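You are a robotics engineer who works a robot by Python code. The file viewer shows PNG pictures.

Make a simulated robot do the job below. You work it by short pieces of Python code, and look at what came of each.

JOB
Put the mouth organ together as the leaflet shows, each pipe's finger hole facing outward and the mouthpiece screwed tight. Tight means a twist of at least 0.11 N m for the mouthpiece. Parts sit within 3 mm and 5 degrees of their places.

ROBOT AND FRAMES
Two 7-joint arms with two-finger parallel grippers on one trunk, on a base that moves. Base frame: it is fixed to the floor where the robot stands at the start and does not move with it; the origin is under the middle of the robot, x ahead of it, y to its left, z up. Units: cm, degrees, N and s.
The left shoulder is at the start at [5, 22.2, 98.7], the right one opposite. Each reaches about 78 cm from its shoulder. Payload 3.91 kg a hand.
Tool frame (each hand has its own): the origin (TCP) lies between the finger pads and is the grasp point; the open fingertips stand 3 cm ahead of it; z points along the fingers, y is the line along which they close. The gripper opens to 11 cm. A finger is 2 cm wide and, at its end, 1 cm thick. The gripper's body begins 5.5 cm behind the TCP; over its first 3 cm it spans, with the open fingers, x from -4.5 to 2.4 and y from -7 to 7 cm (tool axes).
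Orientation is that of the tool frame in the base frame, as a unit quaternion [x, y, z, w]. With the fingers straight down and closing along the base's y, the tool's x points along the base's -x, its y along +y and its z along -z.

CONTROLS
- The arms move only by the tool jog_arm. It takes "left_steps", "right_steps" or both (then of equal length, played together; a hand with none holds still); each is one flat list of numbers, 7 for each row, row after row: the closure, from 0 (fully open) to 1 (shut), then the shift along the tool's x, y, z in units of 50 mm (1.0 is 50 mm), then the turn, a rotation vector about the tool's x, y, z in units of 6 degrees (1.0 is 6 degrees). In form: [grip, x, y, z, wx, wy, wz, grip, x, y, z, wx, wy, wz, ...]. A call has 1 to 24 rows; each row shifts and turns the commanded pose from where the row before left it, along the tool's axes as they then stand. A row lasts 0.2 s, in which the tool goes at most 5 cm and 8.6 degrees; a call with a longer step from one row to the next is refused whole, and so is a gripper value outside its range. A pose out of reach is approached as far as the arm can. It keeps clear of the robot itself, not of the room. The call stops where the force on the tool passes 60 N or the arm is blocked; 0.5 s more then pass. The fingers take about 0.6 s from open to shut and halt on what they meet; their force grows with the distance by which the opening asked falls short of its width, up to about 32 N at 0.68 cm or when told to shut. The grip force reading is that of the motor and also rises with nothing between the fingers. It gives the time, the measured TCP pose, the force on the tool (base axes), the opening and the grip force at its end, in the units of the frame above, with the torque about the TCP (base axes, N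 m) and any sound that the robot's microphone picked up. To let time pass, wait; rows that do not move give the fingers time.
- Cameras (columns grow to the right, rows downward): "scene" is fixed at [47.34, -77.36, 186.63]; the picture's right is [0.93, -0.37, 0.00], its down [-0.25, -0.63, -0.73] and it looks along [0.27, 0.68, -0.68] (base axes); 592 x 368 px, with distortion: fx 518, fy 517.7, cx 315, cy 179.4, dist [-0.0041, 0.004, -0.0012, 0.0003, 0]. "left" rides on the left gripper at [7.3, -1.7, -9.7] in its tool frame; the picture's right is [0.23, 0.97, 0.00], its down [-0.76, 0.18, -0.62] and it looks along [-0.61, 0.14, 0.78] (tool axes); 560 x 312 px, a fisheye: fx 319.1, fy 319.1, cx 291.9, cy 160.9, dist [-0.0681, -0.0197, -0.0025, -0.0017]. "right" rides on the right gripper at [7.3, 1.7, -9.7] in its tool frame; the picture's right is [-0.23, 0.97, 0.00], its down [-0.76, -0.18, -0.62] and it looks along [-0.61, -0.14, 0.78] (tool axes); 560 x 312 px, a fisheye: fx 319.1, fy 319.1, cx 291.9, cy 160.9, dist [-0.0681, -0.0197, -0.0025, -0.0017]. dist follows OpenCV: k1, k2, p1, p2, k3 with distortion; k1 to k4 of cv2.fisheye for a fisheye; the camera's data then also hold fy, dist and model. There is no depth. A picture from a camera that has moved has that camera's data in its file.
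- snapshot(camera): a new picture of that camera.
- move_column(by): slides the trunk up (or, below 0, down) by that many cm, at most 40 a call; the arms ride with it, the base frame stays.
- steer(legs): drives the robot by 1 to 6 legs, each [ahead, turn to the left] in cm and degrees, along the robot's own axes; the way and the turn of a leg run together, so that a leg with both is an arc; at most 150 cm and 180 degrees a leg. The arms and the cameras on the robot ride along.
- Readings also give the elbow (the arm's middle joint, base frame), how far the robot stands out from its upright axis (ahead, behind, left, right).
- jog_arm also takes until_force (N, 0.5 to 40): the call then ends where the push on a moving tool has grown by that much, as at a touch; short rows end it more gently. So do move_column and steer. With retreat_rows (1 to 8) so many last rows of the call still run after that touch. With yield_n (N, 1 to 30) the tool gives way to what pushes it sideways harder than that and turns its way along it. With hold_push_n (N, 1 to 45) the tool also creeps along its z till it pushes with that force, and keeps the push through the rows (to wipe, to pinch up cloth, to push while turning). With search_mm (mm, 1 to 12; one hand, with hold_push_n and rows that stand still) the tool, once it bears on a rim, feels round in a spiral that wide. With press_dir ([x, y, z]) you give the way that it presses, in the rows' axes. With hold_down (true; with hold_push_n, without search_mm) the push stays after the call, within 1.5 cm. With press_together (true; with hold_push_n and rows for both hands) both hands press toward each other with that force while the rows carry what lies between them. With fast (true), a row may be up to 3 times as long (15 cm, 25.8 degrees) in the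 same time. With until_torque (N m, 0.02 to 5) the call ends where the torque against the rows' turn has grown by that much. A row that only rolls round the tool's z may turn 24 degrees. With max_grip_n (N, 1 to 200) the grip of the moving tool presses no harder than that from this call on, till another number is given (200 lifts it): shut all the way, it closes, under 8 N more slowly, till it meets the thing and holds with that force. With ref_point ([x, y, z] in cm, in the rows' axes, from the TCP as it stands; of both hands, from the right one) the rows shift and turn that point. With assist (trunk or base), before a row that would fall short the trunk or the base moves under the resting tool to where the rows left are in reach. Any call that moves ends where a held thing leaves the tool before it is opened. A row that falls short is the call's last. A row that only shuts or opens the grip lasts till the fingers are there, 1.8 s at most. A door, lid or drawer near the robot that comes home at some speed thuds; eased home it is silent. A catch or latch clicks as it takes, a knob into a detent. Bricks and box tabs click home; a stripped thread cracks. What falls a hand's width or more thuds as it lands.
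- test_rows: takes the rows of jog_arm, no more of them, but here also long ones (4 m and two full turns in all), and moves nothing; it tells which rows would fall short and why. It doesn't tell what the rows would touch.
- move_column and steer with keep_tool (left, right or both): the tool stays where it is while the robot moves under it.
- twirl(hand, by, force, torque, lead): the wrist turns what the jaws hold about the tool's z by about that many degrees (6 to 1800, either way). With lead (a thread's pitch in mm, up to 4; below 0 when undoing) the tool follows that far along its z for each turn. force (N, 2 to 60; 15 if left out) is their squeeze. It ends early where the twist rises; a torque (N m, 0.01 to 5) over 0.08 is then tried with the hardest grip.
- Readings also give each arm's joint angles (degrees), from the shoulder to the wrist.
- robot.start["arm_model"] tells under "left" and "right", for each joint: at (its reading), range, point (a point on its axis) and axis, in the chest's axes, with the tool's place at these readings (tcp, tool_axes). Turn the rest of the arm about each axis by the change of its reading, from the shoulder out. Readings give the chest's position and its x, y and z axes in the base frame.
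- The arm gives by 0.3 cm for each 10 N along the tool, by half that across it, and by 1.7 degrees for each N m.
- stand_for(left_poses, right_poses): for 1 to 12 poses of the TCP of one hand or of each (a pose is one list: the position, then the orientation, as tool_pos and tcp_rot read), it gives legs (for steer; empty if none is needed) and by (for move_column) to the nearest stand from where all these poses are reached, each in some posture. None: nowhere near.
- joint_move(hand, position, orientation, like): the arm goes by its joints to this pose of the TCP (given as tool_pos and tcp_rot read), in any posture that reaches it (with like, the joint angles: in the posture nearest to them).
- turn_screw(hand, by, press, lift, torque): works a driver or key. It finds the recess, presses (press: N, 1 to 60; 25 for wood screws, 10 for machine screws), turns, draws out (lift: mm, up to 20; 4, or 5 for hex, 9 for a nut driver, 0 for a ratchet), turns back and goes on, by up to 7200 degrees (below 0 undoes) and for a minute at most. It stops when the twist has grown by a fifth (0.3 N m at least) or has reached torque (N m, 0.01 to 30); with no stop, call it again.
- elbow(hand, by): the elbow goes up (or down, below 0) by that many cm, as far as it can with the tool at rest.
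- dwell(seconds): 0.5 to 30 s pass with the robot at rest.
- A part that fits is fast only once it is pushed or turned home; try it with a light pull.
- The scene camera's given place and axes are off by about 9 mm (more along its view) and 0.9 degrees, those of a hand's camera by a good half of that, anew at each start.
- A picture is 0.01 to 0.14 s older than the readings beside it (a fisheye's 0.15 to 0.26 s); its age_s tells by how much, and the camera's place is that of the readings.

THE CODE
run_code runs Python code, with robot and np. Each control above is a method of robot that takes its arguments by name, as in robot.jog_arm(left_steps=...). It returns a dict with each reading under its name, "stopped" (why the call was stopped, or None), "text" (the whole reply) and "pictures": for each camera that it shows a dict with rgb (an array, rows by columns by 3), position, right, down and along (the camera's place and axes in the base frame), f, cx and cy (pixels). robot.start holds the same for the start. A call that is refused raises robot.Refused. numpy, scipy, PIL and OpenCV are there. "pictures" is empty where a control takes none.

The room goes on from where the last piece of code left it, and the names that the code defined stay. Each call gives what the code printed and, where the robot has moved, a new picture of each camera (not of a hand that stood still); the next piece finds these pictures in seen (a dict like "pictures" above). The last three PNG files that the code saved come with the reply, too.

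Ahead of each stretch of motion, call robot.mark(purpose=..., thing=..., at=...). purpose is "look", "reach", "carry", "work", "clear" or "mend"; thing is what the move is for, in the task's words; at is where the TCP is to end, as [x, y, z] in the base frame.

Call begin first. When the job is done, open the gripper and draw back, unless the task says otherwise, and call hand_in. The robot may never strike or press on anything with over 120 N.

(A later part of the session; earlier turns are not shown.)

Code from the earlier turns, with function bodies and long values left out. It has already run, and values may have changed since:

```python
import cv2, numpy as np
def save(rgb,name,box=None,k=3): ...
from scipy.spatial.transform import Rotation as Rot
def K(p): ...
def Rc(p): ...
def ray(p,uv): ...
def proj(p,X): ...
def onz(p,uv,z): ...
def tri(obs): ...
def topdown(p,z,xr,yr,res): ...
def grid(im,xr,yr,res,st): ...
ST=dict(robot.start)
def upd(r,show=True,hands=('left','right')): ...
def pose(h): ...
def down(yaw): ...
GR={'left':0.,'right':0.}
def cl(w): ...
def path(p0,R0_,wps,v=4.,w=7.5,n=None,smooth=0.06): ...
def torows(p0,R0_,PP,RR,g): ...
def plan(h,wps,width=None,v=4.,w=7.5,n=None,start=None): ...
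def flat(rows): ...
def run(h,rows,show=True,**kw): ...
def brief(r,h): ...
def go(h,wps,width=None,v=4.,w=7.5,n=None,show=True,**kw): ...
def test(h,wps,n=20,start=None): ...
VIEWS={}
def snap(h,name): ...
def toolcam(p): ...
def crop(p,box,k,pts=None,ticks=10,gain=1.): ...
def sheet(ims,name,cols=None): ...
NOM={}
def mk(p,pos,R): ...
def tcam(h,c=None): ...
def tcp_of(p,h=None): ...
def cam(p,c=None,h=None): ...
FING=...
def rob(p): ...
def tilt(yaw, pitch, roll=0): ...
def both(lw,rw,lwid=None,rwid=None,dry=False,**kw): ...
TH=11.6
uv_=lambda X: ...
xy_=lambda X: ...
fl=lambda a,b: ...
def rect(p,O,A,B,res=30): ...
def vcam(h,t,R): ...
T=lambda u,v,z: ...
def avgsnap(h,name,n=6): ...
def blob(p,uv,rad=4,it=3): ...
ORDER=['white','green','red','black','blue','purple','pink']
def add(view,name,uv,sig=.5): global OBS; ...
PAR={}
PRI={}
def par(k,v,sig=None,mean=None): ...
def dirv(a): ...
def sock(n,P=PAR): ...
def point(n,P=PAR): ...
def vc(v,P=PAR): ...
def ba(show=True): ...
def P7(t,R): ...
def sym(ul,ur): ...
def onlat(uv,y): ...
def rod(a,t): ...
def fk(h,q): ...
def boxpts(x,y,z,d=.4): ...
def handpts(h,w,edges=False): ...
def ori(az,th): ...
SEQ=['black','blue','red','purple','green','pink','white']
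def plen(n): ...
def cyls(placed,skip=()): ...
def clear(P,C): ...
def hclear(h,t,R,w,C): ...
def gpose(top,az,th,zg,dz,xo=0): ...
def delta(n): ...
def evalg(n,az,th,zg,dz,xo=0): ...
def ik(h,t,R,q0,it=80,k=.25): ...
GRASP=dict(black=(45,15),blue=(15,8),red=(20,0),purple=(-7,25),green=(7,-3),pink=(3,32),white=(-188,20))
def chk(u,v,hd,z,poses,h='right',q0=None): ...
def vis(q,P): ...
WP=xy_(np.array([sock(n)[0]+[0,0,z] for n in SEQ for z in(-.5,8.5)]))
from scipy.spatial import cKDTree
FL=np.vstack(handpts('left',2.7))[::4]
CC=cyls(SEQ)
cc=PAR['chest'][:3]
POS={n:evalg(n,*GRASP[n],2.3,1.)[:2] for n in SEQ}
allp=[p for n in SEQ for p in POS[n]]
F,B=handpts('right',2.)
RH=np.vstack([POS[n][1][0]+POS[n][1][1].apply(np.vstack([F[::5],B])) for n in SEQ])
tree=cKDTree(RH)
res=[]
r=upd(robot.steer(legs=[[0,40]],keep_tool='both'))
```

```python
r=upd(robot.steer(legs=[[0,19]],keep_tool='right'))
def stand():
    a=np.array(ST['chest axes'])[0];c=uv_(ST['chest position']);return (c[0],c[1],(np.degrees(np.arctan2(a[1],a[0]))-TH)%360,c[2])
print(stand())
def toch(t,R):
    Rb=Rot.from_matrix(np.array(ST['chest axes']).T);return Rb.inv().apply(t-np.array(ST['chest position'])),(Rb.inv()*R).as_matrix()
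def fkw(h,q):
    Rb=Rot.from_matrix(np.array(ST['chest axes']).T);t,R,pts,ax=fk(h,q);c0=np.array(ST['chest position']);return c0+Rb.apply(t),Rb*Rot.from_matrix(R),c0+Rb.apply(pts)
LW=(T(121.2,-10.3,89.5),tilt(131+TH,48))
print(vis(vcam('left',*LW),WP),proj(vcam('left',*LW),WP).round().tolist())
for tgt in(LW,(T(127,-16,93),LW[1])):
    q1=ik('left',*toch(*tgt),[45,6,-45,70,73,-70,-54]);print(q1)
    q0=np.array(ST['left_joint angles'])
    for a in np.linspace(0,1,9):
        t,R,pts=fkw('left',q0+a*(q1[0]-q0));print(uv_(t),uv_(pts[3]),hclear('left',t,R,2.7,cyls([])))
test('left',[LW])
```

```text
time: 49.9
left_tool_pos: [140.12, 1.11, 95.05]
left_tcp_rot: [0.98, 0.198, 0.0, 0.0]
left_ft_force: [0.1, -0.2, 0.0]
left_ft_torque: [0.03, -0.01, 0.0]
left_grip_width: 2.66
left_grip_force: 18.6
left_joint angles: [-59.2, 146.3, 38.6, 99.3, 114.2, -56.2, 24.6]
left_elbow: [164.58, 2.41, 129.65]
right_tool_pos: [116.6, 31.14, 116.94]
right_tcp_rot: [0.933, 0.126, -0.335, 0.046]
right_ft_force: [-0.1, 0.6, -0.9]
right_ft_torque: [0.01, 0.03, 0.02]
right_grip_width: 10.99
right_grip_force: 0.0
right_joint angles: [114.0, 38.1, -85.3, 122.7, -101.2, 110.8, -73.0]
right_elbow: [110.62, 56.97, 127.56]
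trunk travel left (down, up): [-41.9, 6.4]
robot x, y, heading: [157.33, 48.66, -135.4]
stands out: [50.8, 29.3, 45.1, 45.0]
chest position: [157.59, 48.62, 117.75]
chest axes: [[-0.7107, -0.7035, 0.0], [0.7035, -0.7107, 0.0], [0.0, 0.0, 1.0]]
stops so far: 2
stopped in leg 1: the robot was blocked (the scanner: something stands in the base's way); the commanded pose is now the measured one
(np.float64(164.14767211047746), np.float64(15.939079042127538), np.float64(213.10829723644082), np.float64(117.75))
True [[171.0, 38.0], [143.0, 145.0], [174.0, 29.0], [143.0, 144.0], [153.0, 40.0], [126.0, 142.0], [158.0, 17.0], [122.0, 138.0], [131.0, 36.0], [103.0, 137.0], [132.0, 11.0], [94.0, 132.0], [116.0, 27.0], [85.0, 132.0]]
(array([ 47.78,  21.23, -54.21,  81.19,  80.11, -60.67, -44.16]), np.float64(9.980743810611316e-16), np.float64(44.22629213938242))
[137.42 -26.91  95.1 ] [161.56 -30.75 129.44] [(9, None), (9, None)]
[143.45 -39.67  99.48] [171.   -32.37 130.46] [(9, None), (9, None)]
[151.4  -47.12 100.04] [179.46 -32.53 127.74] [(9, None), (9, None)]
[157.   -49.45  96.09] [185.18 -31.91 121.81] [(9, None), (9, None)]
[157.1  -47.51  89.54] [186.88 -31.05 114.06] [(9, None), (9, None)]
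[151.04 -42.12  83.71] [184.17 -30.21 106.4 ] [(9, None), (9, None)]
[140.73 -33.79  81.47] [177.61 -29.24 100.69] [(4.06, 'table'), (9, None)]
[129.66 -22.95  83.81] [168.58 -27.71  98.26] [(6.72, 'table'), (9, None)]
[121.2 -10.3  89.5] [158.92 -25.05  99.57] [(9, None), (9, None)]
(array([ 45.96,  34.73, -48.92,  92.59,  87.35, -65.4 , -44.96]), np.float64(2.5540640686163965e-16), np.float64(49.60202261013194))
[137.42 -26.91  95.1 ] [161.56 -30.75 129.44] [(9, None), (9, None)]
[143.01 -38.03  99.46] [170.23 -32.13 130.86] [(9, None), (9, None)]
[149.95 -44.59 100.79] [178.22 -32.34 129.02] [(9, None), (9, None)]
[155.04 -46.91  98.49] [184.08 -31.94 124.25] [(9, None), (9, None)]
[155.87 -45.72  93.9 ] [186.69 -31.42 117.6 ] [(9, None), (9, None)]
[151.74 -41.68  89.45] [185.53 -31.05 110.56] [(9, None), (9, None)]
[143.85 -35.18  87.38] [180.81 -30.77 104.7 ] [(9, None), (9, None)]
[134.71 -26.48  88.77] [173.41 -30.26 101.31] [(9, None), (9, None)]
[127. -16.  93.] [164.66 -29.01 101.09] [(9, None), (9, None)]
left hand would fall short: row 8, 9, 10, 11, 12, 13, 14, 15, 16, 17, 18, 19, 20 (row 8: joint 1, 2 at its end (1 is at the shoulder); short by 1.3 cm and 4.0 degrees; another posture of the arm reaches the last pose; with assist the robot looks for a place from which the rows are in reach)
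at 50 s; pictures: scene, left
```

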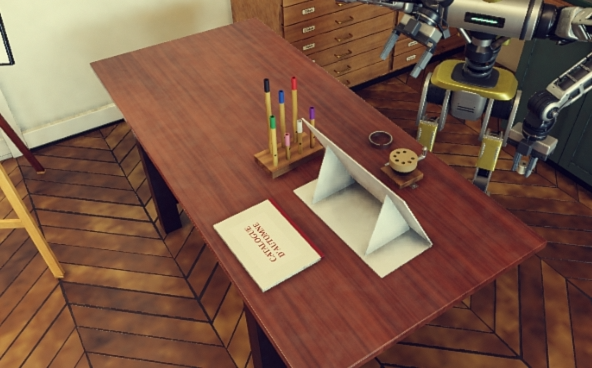

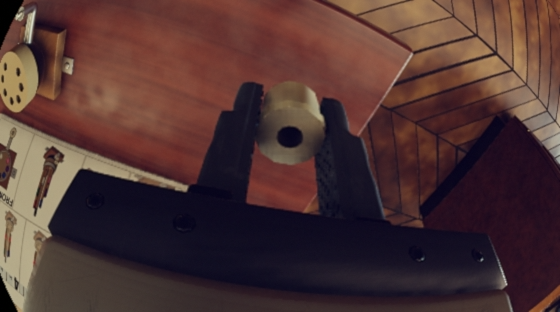

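```python
GRASP['green']=(2,0)
POS={n:evalg(n,*GRASP[n],2.3,1.)[:2] for n in SEQ};allp=[p for n in SEQ for p in POS[n]]
o=chk(*stand(),allp)
for n,r in zip(np.repeat(SEQ,2),o): print(n,None if r is None else r[0].round())
if all(x is not None for x in o):
    tgt=(T(126.5,-16,94),LW[1]);q1=ik('left',*toch(*tgt),[45,30,-45,90,83,-70,-44])[0]
    robot.mark(purpose='carry',thing='mouthpiece',at=list(tgt[0]))
    r=upd(robot.joint_move(hand='left',position=[float(x) for x in tgt[0]],orientation=[float(x) for x in tgt[1].as_quat()],like=[float(x) for x in q1]))
    snap('left','L9')
```

```text
black [ 101.   70.  -92.   67.  -96.   89. -150.]
black [ 121.   28. -109.   94.  -64.   97.   -0.]
blue [  89.   78.  -86.   80.  -93.   85. -160.]
blue [ 111.   29. -105.   99.  -74.   90.  -10.]
red [  95.   81.  -87.   86.  -90.   98. -161.]
red [ 113.   42. -100.  109.  -72.   90.   33.]
purple [  71.   85.  -83.  117. -122.   73. -101.]
purple [ 109.   18. -113.  109.  -93.   89.  -34.]
green [  88.   48.  -91.   34.  -89.   88. -162.]
green [103.  44. -99. 116. -81.  86.  86.]
pink [  67.   75.  -89.   93. -128.   52. -115.]
pink [  95.   26. -115.  128. -130.   85.  -57.]
white [ 81.  56. -95.  49. -75.  94.  33.]
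white [ 103.   28. -112.  122.  -99.   88.  -31.]
Traceback (most recent call last):
  File "code37", line 9, in <module>
    r=upd(robot.joint_move(hand='left',position=[float(x) for x in tgt[0]],orientation=[float(x) for x in tgt[1].as_quat()],like=[float(x) for x in q1]))
          ~~~~~~~~~~~~~~~~^^^^^^^^^^^^^^^^^^^^^^^^^^^^^^^^^^^^^^^^^^^^^^^^^^^^^^^^^^^^^^^^^^^^^^^^^^^^^^^^^^^^^^^^^^^^^^^^^^^^^^^^^^^^^^^^^^^^^^^^^^^^^^
Refused: it found no way there; nothing moved
at 50 s; pictures: scene
```

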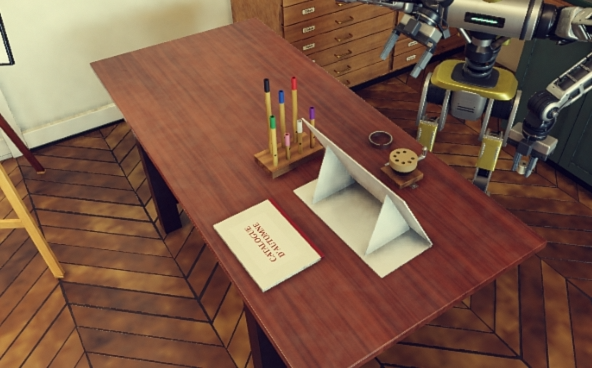

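```python
for via in((T(158,-32,95),tilt(175+TH,15)),(T(160,-38,95),tilt(175+TH,15)),(T(165,-35,95),tilt(175+TH,15))):
    test('left',[via,LW],n=24)
q0=np.array(ST['left_joint angles']);q1=ik('left',*toch(*LW),[45,6,-45,70,73,-70,-54])[0]
def dev(qa,qb):
    P=np.array([fkw('left',qa+a*(qb-qa))[0] for a in np.linspace(0,1,11)]);d=P[-1]-P[0];s_=np.clip((P-P[0])@d/(d@d),0,1)
    return np.linalg.norm(P-P[0]-s_[:,None]*d,axis=1).max(),min(P[0,2],P[-1,2])-P[:,2].min(),np.linalg.norm(np.diff(P,axis=0),axis=1).sum(),P
from scipy.optimize import minimize
def cost(qm):
    a,b=dev(q0,qm),dev(qm,q1);return a[2]+b[2]+3*max(0,a[1]-1)**2+3*max(0,b[1]-1)**2+.004*((qm-(q0+q1)/2)**2).sum()+max(0,qm[3]-128)**2
o=minimize(cost,(q0+q1)/2,method='BFGS',options=dict(maxiter=30));qm=o.x;print(qm)
for a in(dev(q0,qm),dev(qm,q1)): print(a[:3],uv_(a[3][::2]))
```

```text
every row is in reach
every row is in reach
every row is in reach
[-13.99  72.86   3.45 118.69 114.42 -36.53  -9.78]
(np.float64(7.551150452896784), np.float64(0.0), np.float64(21.57015628784381)) [[137.42 -26.91  95.1 ]
 [141.46 -32.58  97.36]
 [145.05 -35.16  98.14]
 [146.89 -34.97  97.91]
 [146.3  -32.54  97.75]
 [143.55 -28.38  98.96]]
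(np.float64(5.866281610285288), np.float64(0.4290825269019791), np.float64(33.82352186868697)) [[143.55 -28.38  98.96]
 [141.23 -29.07  95.15]
 [136.89 -26.82  91.78]
 [131.33 -22.2   89.7 ]
 [125.81 -16.23  89.07]
 [121.2  -10.3   89.5 ]]
at 50 s; pictures: scene
```

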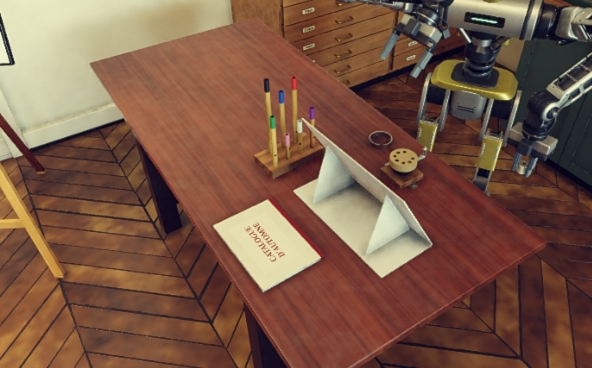

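```python
for via in((T(143,-28,96),tilt(170+TH,40)),(T(147,-30,96),tilt(170+TH,35)),(T(151,-30,96),tilt(170+TH,30))):
    test('left',[via,LW],n=None)
def autosock(v,names,rad):
    for n in names:
        uv=proj(vc(v),xy_(sock(n)[0]))
        if rad<uv[0]<560-rad and rad<uv[1]<312-rad: add(v,'s_'+n,blob(VIEWS[v],uv,rad,6),.2)
autosock('L8',SEQ,6)
ba(False)
pts=np.array([point(k+'_'+n) for n in SEQ for k in 't'])
sheet([crop(VIEWS['R7'],(65,0,185,160),7,proj(vc('R7'),xy_(pts)),gain=1.3)],'a.png')
for n in SEQ: print(n,PAR[n])
```

```text
left hand would fall short: row 11, 12, 13, 14, 15 (row 11: joint 1 at its end (1 is at the shoulder); short by 0.4 cm and 0.0 degrees; another posture of the arm reaches the last pose; with assist the robot looks for a place from which the rows are in reach)
left hand would fall short: row 12, 13, 14, 15 (row 12: joint 1, 2, 5 at its end (1 is at the shoulder); short by 3.0 cm and 4.0 degrees; another posture of the arm reaches the last pose; with assist the robot looks for a place from which the rows are in reach)
left hand would fall short: row 12, 13, 14, 15 (row 12: joint 1, 2, 5 at its end (1 is at the shoulder); short by 2.5 cm and 3.0 degrees; another posture of the arm reaches the last pose; with assist the robot looks for a place from which the rows are in reach)
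black [ 92.82  35.47 104.85 -86.93]
blue [ 97.89  35.73  98.9  -71.96]
red [102.91  36.1  101.97 -93.49]
purple [105.83  30.34  92.81 -73.58]
green [  90.83   29.3    95.83 -104.52]
pink [ 95.87  29.66  86.76 -60.46]
white [ 100.82   29.97   89.81 -118.58]
at 50 s; pictures: scene, a.png
```

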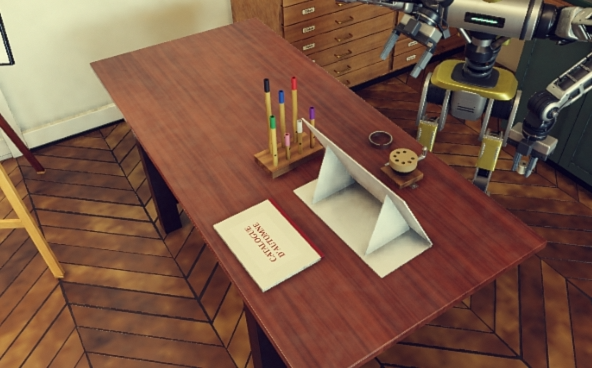

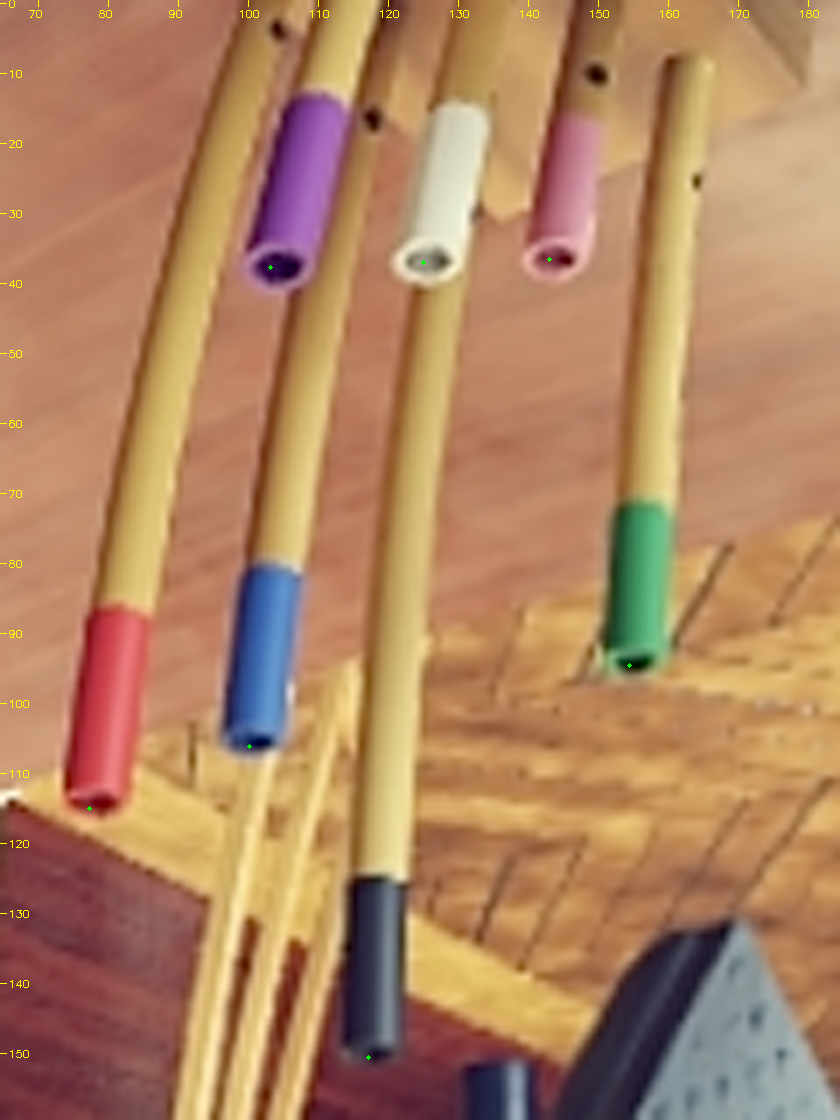

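```python
for n,uv in dict(t_purple=(104,37.5),t_white=(125.6,36.8),t_pink=(143.8,36.4),t_green=(155.2,94.2),t_blue=(100.6,105.4),t_red=(78.3,114.1),t_black=(117.7,150),f_red=(104.2,3.7),f_pink=(149.7,10.1),f_blue=(117.7,16.5),f_green=(164.2,25.3),f_black=(132.4,30)).items(): add('R7',n,uv,.35)
gb=gpose(PAR['black'][:3],0,12,1.2,1.8)
via=(T(158,-32,95),tilt(175+TH,15))
a=plan('left',[via,LW],n=24);pre=(T(98,30,111),ori(-8,12));b=plan('right',[pre],width=5,n=14);b+=[[cl(5),0,0,0,0,0,0]]*10
r=robot.test_rows(left_steps=flat(a),right_steps=flat(b));print(r['text'])
if 'every row' in r['text']:
    robot.mark(purpose='reach',thing='black pipe',at=list(pre[0]))
    r=upd(robot.jog_arm(left_steps=flat(a),right_steps=flat(b)));GR['right']=cl(5)
    avgsnap('left','L9',3);avgsnap('right','R8')
    pts=np.array([point(k+'_'+n) for n in SEQ for k in 'tf'])
    sheet([crop(VIEWS['R8'],(120,0,420,200),5,proj(vc('R8'),xy_(pts)),gain=1.3)],'a.png')
    sheet([crop(VIEWS['L9'],(60,0,260,160),6,proj(vc('L9'),xy_(np.array([sock(n)[0] for n in SEQ]))),gain=1.2)],'b.png')
```

```text
every row is in reach
time: 55.2
left_tool_pos: [120.72, 14.56, 89.46]
left_tcp_rot: [0.867, -0.29, -0.384, -0.131]
left_ft_force: [-0.6, 0.4, -0.3]
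left_ft_torque: [-0.01, 0.02, -0.01]
left_grip_width: 2.66
left_grip_force: 18.5
left_joint angles: [41.1, 15.3, -42.0, 81.5, 70.7, -69.2, -45.7]
left_elbow: [159.87, 10.48, 96.59]
right_tool_pos: [89.76, 49.08, 111.05]
right_tcp_rot: [0.994, 0.03, -0.104, 0.002]
right_ft_force: [-0.4, 0.2, -0.1]
right_ft_torque: [0.02, 0.0, 0.0]
right_grip_width: 4.99
right_grip_force: 0.1
right_joint angles: [113.7, 67.9, -99.7, 79.3, -93.1, 96.4, -129.1]
right_elbow: [110.93, 71.36, 122.65]
left joints allow a turn about the tool's z of: [130.0, -240.0]
right joints allow a turn about the tool's z of: [300.0, -40.0]
trunk travel left (down, up): [-41.9, 6.4]
robot x, y, heading: [157.33, 48.66, -135.4]
stands out: [55.4, 29.3, 36.0, 54.9]
chest position: [157.6, 48.62, 117.76]
chest axes: [[-0.7107, -0.7035, 0.0], [0.7035, -0.7107, 0.0], [0.0, 0.0, 1.0]]
stops so far: 2
noise 2.3149915935859875
noise 2.6104020066049607
at 55 s; pictures: scene, right, left, a.png, b.png
```

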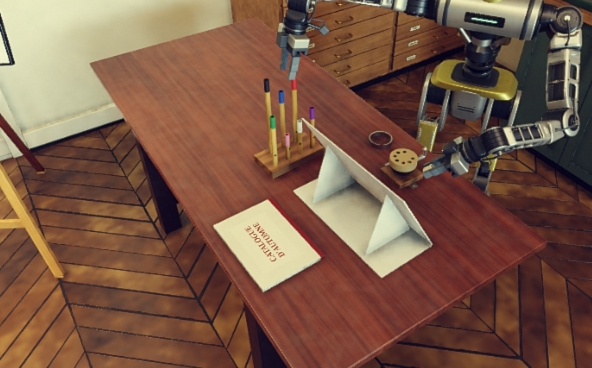

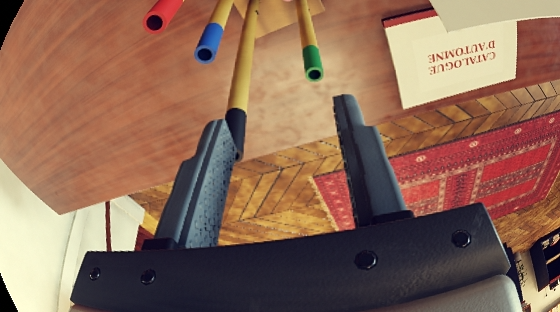

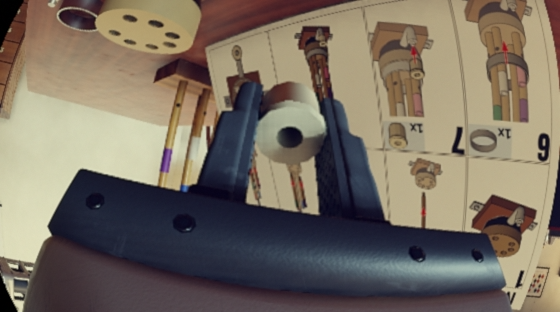

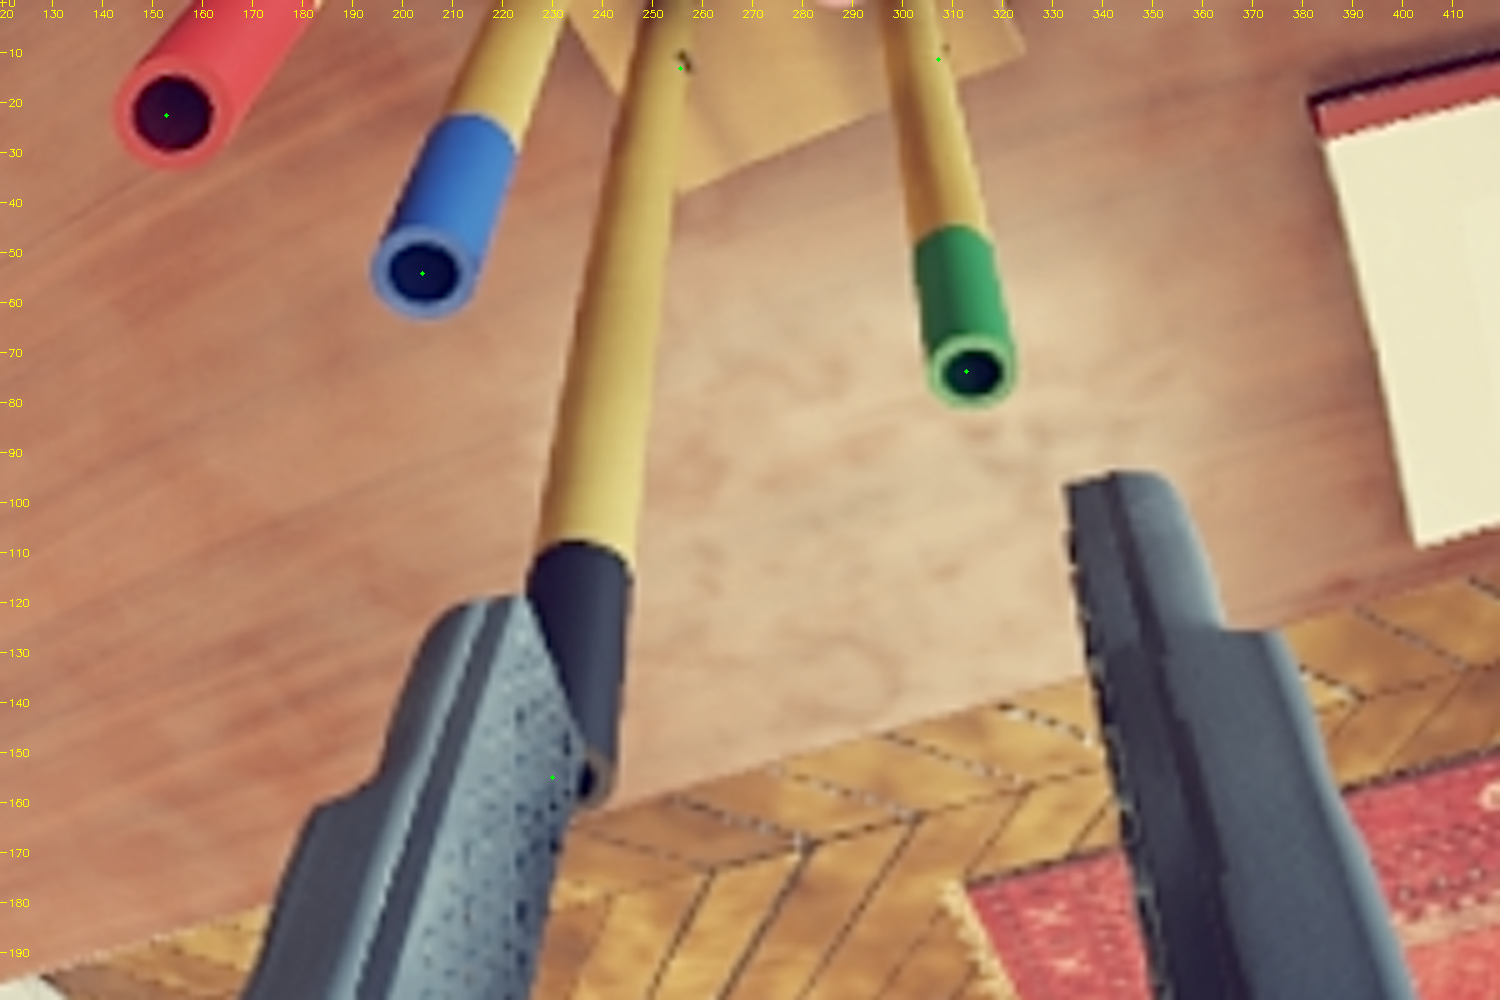

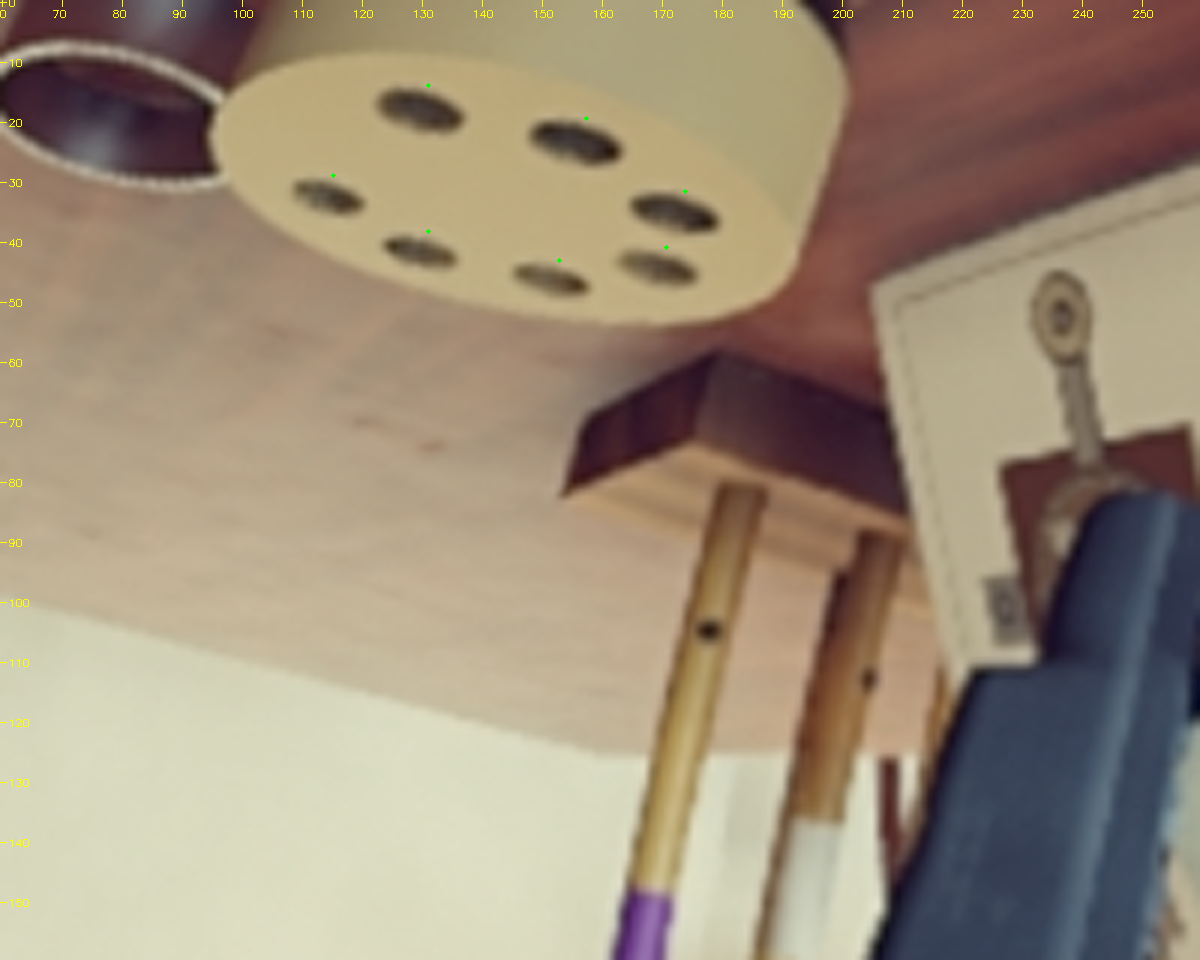

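```python
def blob2(p,uv,k=12,up=4,ch=(0,1,2),frac=.5):
    g=p['rgb'].astype('f4')[...,list(ch)].mean(2);x0,y0=int(round(uv[0])),int(round(uv[1]))
    a,b=max(0,x0-k),max(0,y0-k);G=cv2.resize(g[b:y0+k+1,a:x0+k+1],None,fx=up,fy=up,interpolation=cv2.INTER_CUBIC)
    sx,sy=int((uv[0]-a+.5)*up),int((uv[1]-b+.5)*up)
    lo=np.median(G[max(0,sy-2):sy+3,max(0,sx-2):sx+3]);hi=np.median(G)
    for _ in range(3):
        n,lab=cv2.connectedComponents((G<lo+frac*(hi-lo)).astype('u1'));m=(lab==lab[sy,sx]).astype('u1')
        if lab[sy,sx]==0: return None
        ring=cv2.dilate(m,np.ones((4*up+1,)*2,'u1'))-cv2.dilate(m,np.ones((2*up+1,)*2,'u1'));hi=np.median(G[ring>0]);lo=np.percentile(G[m>0],30)
    ys,xs=np.nonzero(m);return np.array([(xs.mean()+.5)/up-.5+a,(ys.mean()+.5)/up-.5+b])
for n,uv in zip(ORDER,[(114.3,32.5),(129.5,41.5),(151.5,46.2),(169.3,44.3),(172,35),(155.6,23.3),(129.6,17.8)]):
    b=blob2(VIEWS['L9'],uv);print(n,b);add('L9','s_'+n,b,.15)
for n,uv in dict(f_purple=(177.7,104.6),f_white=(204.4,112.7),A=(175,73.3),B=(152.7,82.5),A0=(179.5,57.7)).items(): add('L9',n,uv,.3 if '_' in n else .7)
for n,uv in dict(t_red=(154.3,22),t_blue=(204.2,53.9),t_green=(313.9,73.9),f_black=(256.3,11.8),f_green=(308.7,9.3),C=(324.7,9.3)).items(): add('R8',n,uv,.3)
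add('R8','t_black',(230.8,154.8),.6)
FING['right']+=[((1,-2.5,3),(224.6,118.3)),((1,2.5,3),(332,96.3))]
ba()
```

```text
white [114.37  32.42]
green [129.48  41.57]
red [151.58  46.27]
black [169.46  44.26]
blue [172.06  35.07]
purple [155.68  23.26]
pink [129.65  17.93]
cost 87.96780669238274 428
left [-0.07  0.2  -0.5   0.11 -0.24 -0.05] +- [0.03 0.03 0.06 0.07 0.1  0.07]
right [ 0.4   0.6  -0.16  0.27  0.06 -0.56] +- [0.05 0.03 0.06 0.09 0.11 0.08]
scene [-0.71  0.22  0.    0.65 -0.32 -0.45] +- [0.56 0.42 0.44 0.17 0.15 0.17]
chest [123.93   4.73  81.83   2.8   -0.41  45.01] +- [0.04 0.04 0.06 0.01 0.12 0.08]
pipe [ 0.74 81.47  4.13] +- [0.03 0.07 0.03]
green [ 90.91  29.31  96.05 -93.5 ] +- [0.08 0.06 0.08 5.61]
pink [ 95.97  29.65  86.98 -58.2 ] +- [0.09 0.07 0.09 4.51]
white [ 100.94   29.99   90.01 -114.19] +- [0.1  0.07 0.09 8.06]
purple [105.94  30.32  92.99 -70.12] +- [0.07 0.06 0.07 4.26]
black [ 92.93  35.49 105.02 -82.14] +- [0.09 0.07 0.08 6.19]
blue [ 98.    35.77  99.07 -72.45] +- [0.07 0.06 0.08 5.4 ]
red [102.98  36.08 102.08 -87.36] +- [0.06 0.06 0.07 4.84]
fing [0.98 2.94 0.09] +- [0.01 0.05 0.02]
A [109.02  27.98  76.92] +- [0.11 0.08 0.1 ]
screw [123.8   -1.35  74.2 ] +- [0.14 0.09 0.2 ]
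stub [133.12   4.75  80.96] +- [0.08 0.09 0.13]
LT [ 94.68  18.35 100.48] +- [0.18 0.14 0.14]
B [108.32  38.99  76.9 ] +- [0.12 0.1  0.11]
A0 [109.06  28.09  74.12] +- [0.12 0.08 0.12]
C [88.26 26.66 77.  ] +- [0.11 0.09 0.12]
B0 [108.42  38.94  74.1 ] +- [0.22 0.14 0.19]
L5 rms 0.17 [-0.01  0.03  0.    0.02  0.   -0.08] []
L6 rms 0.17 [-0.01 -0.02 -0.02 -0.02  0.01  0.1 ] []
L7 rms 0.08 [-0.03  0.03  0.04  0.12  0.11 -0.  ] []
L8 rms 0.06 [-0.03 -0.02  0.01 -0.02  0.05  0.05] []
L9 rms 0.15 [ 0.03 -0.04 -0.06 -0.13 -0.05  0.03] []
R4 rms 0.44 [-0.   -0.02  0.04 -0.    0.06  0.06] [('t_purple', [1.0, 0.1]), ('b_blue', [-1.8, 0.1])]
R5 rms 0.28 [ 0.02  0.01 -0.01  0.01 -0.06 -0.  ] []
R6 rms 0.16 [ 0.   -0.03 -0.02 -0.07 -0.06  0.08] []
R7 rms 0.16 [ 0.01  0.01  0.02  0.08  0.02 -0.05] []
R8 rms 0.19 [ 0.01  0.04 -0.01  0.11  0.04 -0.05] []
S2 rms 0.15 None []
left [ 0.04 -0.41  0.61 -0.28 -0.51  0.05 -0.16  0.37 -0.18 -0.24  0.13  0.22  0.13 -0.07]
right [ 0.1  -0.33  1.2  -0.34 -0.05  0.57  0.19  0.   -0.91 -0.25 -0.07  0.26]
at 55 s; pictures: none, as the robot has not moved
```

```python
ZT=74.0;ZR=77.0
def cur(h):
    p=snap(h,'Xtmp');t,R=tcp_of(p);t2,R2=pose(h)
    return .8*t+.2*t2,Rot.concatenate([R,R2]).mean()
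def mv(h,wps,width=None,v=4.,w=7.5,n=None,show=True,**kw): return run(h,plan(h,wps,width,v,w,n,start=cur(h)),show,**kw)
UP=np.array([0,0,1.])
gb=gpose(PAR['black'][:3],0,12,1.2,1.8)
robot.mark(purpose='reach',thing='black pipe',at=list(gb[0]))
mv('right',[(gb[0]+5*UP,gb[1]),gb],width=3.2,v=2.5)
p=avgsnap('right','R9',3);print(uv_(tcp_of(p)[0]),uv_(gb[0]))
sheet([crop(p,(200,0,380,220),5,proj(vc('R9'),xy_(np.array([point(k+'_'+n) for n in SEQ for k in 'tf']))),gain=1.3)],'a.png')
```

```text
time: 56.9
right_tool_pos: [84.22, 53.61, 104.35]
right_tcp_rot: [0.989, 0.103, -0.105, 0.012]
right_ft_force: [-0.1, -0.1, -0.8]
right_ft_torque: [0.05, -0.02, 0.0]
right_grip_width: 3.2
right_grip_force: 0.0
right_joint angles: [107.0, 69.9, -104.2, 67.3, -91.3, 83.3, -150.1]
right_elbow: [110.67, 71.91, 120.92]
right joints allow a turn about the tool's z of: [320.0, -20.0]
robot x, y, heading: [157.33, 48.67, -135.4]
chest position: [157.59, 48.62, 117.75]
stops so far: 2
noise 3.1384875638028973
[ 93.36  35.59 104.21] [ 93.18  35.49 104.39]
at 57 s; pictures: scene, right, a.png
```

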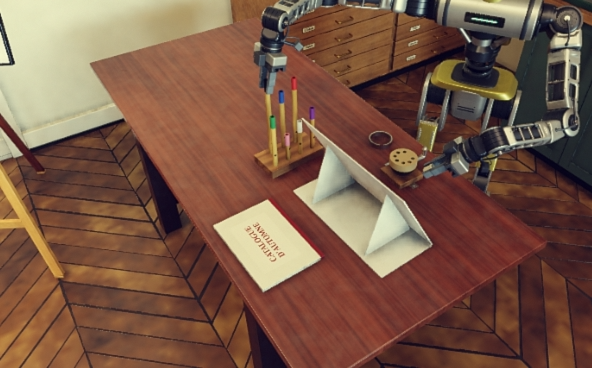

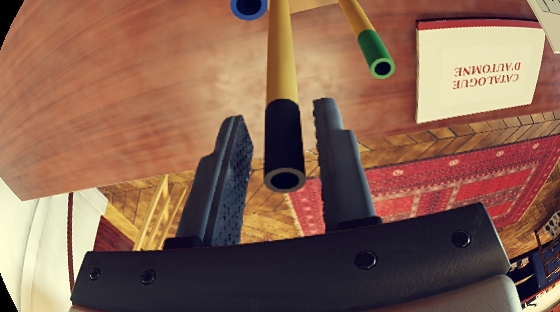

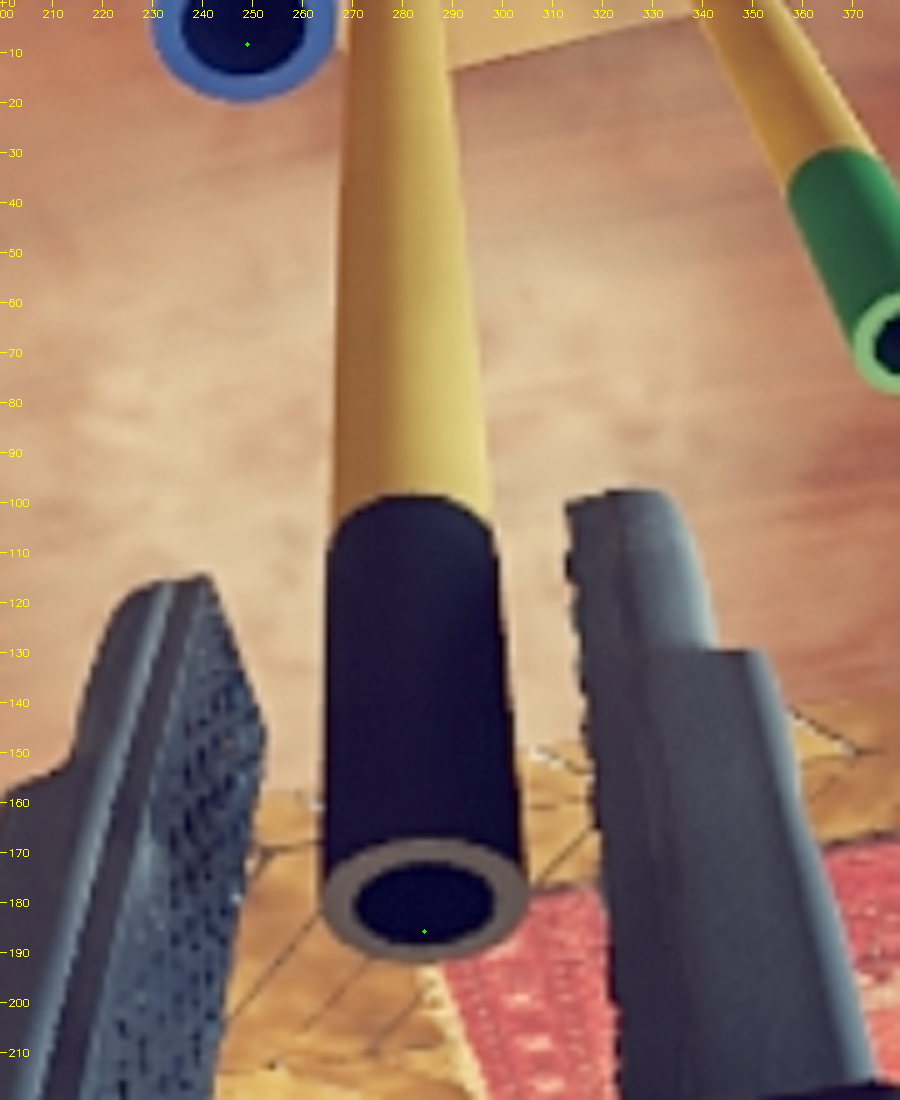

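```python
D=np.array([np.r_[tcp_of(p)[0]-p['tp'],np.degrees((p['tR'].inv()*tcp_of(p)[1]).as_rotvec())] for k,p in VIEWS.items() if k[0] in 'LR']);print(D.mean(0),D.std(0))
for h in('left','right'):
    ps=[p for k,p in VIEWS.items() if p.get('hand')==h and k[0]!='X']
    Rm=Rot.concatenate([Rot.from_matrix(Rc(toolcam(p))) for p in ps]).mean();print(h,np.mean([toolcam(p)['position'] for p in ps],0),np.degrees((Rm*NOM[h][1].inv()).as_rotvec()))
    NOM[h]=(NOM[h][0],Rm)
def tcp_of(p,h=None):
    h=h or p['hand'];R=Rot.from_matrix(Rc(p))*NOM[h][1].inv()
    if '_tcp' in p: return p['_tcp']
    if 'tp' not in p: return p['position']-R.apply(NOM[h][0]),R
    R=Rot.concatenate([R,p['tR']]).mean();p['_tcp']=(.5*(p['position']-R.apply(NOM[h][0]))+.5*p['tp'],R);return p['_tcp']
for k in PRI:
    if k[0]=='v': PRI[k]=(np.zeros(6),np.array([.06]*3+[.07]*3))
def addview(v): par('v'+v,[0]*6,[.06]*3+[.07]*3)
addview('R9');add('R9','t_black',(284.3,180.2),.3);add('R9','t_green',blob2(VIEWS['R9'],(381.5,69),9,ch=(1,)),.3)
FING['right']+=[((1,-1.6,3),(241,114.2)),((1,1.6,3),(312.5,99.7)),((-1,-1.6,3),(253,147.5))]
ba(False);print(PAR['right'],PAR['fing'],PAR['vR9'],PAR['black'])
def intool(v,X):
    q=vc(v);c=Rc(q).T@(xy_(X)-q['position']);t=tcam(VIEWS[v]['hand']);return t['position']+Rc(t)@c
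print(intool('R9',PAR['black'][:3]))
print('diam',np.linalg.norm(onz(vc('R9'),(263.4,180),PAR['black'][2])-onz(vc('R9'),(305.3,179.5),PAR['black'][2])))
```

```text
[ 0.01 -0.05  0.06  0.03 -0.08 -0.  ] [0.09 0.06 0.12 0.11 0.09 0.08]
left [ 7.31 -1.6  -9.83] [ 0.08 -0.12  0.  ]
right [ 7.27  1.71 -9.71] [-0.03 -0.05 -0.01]
[ 0.39  0.58 -0.11  0.22  0.07 -0.53] [0.98 2.96 0.09] [-0.02  0.02  0.02  0.    0.01 -0.01] [ 93.01  35.48 104.92 -83.51]
[-0.41  0.14 -0.54]
diam 1.6437450463995715
at 57 s; pictures: none, as the robot has not moved
```

```python
r=run('right',[[cl(2.4),0,.12/5,0,0,0,0],[1,0,0,0,0,0,0]],max_grip_n=30)
snap('right','R10')
t,R=cur('right')
robot.mark(purpose='carry',thing='black pipe',at=list(t+4.5*UP))
r=mv('right',[(t+4.5*UP,None)],v=1.5,until_force=12)
snap('right','R11');p=avgsnap('scene','Stmp',2);sheet([crop(p,(245,45,330,185),6,gain=1.2),crop(VIEWS['R10'],(220,0,350,220),4,gain=1.3),crop(VIEWS['R11'],(220,0,350,220),4,gain=1.3)],'a.png')
```

```text
time: 57.5
right_tool_pos: [84.08, 53.49, 104.31]
right_tcp_rot: [0.989, 0.103, -0.105, 0.012]
right_ft_force: [-0.7, -0.2, 0.4]
right_ft_torque: [-0.02, -0.03, -0.02]
right_grip_width: 1.49
right_grip_force: 31.9
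right_joint angles: [107.0, 69.6, -104.2, 67.1, -91.2, 83.3, -150.1]
right_elbow: [110.8, 71.92, 120.92]
right joints allow a turn about the tool's z of: [320.0, -20.0]
robot x, y, heading: [157.33, 48.66, -135.4]
chest position: [157.6, 48.63, 117.75]
stops so far: 2
time: 59.7
right_tool_pos: [84.26, 53.47, 108.94]
right_tcp_rot: [0.989, 0.103, -0.105, 0.012]
right_ft_force: [-0.4, 0.1, -0.1]
right_ft_torque: [-0.02, 0.04, 0.0]
right_grip_width: 1.49
right_grip_force: 32.3
right_joint angles: [111.3, 68.1, -101.9, 64.8, -92.0, 89.9, -151.5]
right_elbow: [110.92, 71.41, 121.83]
right joints allow a turn about the tool's z of: [320.0, -20.0]
robot x, y, heading: [157.33, 48.66, -135.4]
chest position: [157.6, 48.62, 117.75]
stops so far: 2
noise 0.40274998163924797
at 60 s; pictures: scene, right, a.png
```

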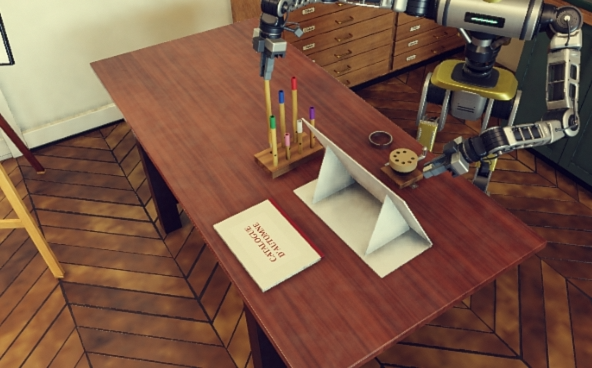

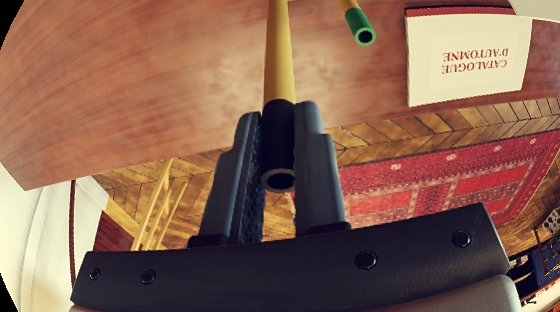

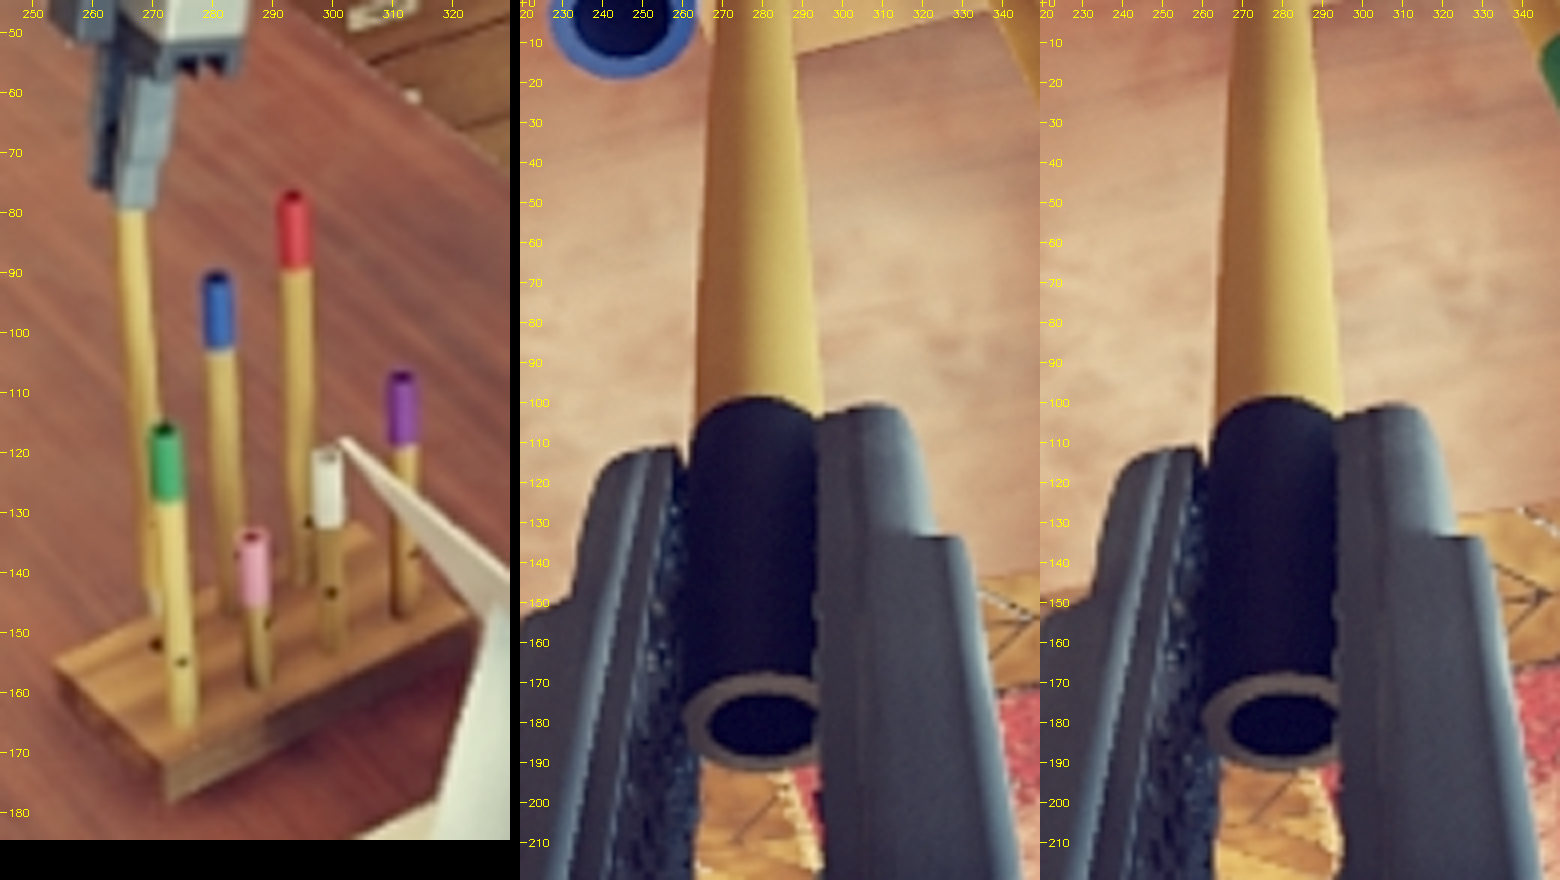

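```python
def grabbed(n,v,top=None):
    t,R=tcp_of(VIEWS[v])
    global HELD
    HELD=dict(n=n,top=np.array(top,float),ax=R.inv().apply([0,0,1.]),hd=R.inv().apply(xy_(dirv(PAR[n][3]))),L=round(PAR[n][2]-ZR))
grabbed('black','R10',[-.41,0,-.54])
def place(sh,phi):
    """tool pose that puts the held pipe upright, its shoulder at sh (table axes), hole toward phi"""
    H=HELD;a=H['ax']/np.linalg.norm(H['ax']);h=H['hd']-a*(a@H['hd']);h/=np.linalg.norm(h)
    hw=xy_(dirv(phi));R=Rot.from_matrix(np.stack([hw,np.cross(UP,hw),UP],1)@np.stack([h,np.cross(a,h),a],0))
    return xy_(np.array(sh,float))-R.apply(H['top']-H['L']*a),R
ph=PAR['black'][3]
wps=[place((94,39.5,84),ph),place((98,41,86),ph),place((104,41,88),ph-3),place((109.5,37,89),ph-6),place((114,27,89),ph-10),place((120.3,6.5,86.8),ph-15)]
r=test('right',wps)
if 'every row' in r['text']:
    robot.mark(purpose='carry',thing='black pipe',at=list(wps[-1][0]))
    mv('right',wps,v=3)
    avgsnap('right','R12',2);avgsnap('left','L10',6);avgsnap('scene','S3',4)
    sheet([crop(VIEWS['L10'],(90,0,220,185),5,gain=1.2),crop(VIEWS['S3'],(370,50,430,175),7,gain=1.2)],'a.png')
```

```text
every row is in reach
time: 64.1
right_tool_pos: [116.8, 30.42, 114.08]
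right_tcp_rot: [0.994, -0.026, -0.105, -0.006]
right_ft_force: [0.3, -0.3, -0.4]
right_ft_torque: [0.0, -0.01, -0.04]
right_grip_width: 1.49
right_grip_force: 31.7
right_joint angles: [119.4, 37.3, -97.0, 105.7, -75.6, 99.7, -65.6]
right_elbow: [111.32, 57.25, 129.63]
right joints allow a turn about the tool's z of: [250.0, -100.0]
robot x, y, heading: [157.33, 48.67, -135.4]
chest position: [157.59, 48.62, 117.7]
stops so far: 2
noise 2.3541781135531137
noise 5.925887528511498
noise 0.6065628376731899
at 64 s; pictures: scene, right, a.png
```

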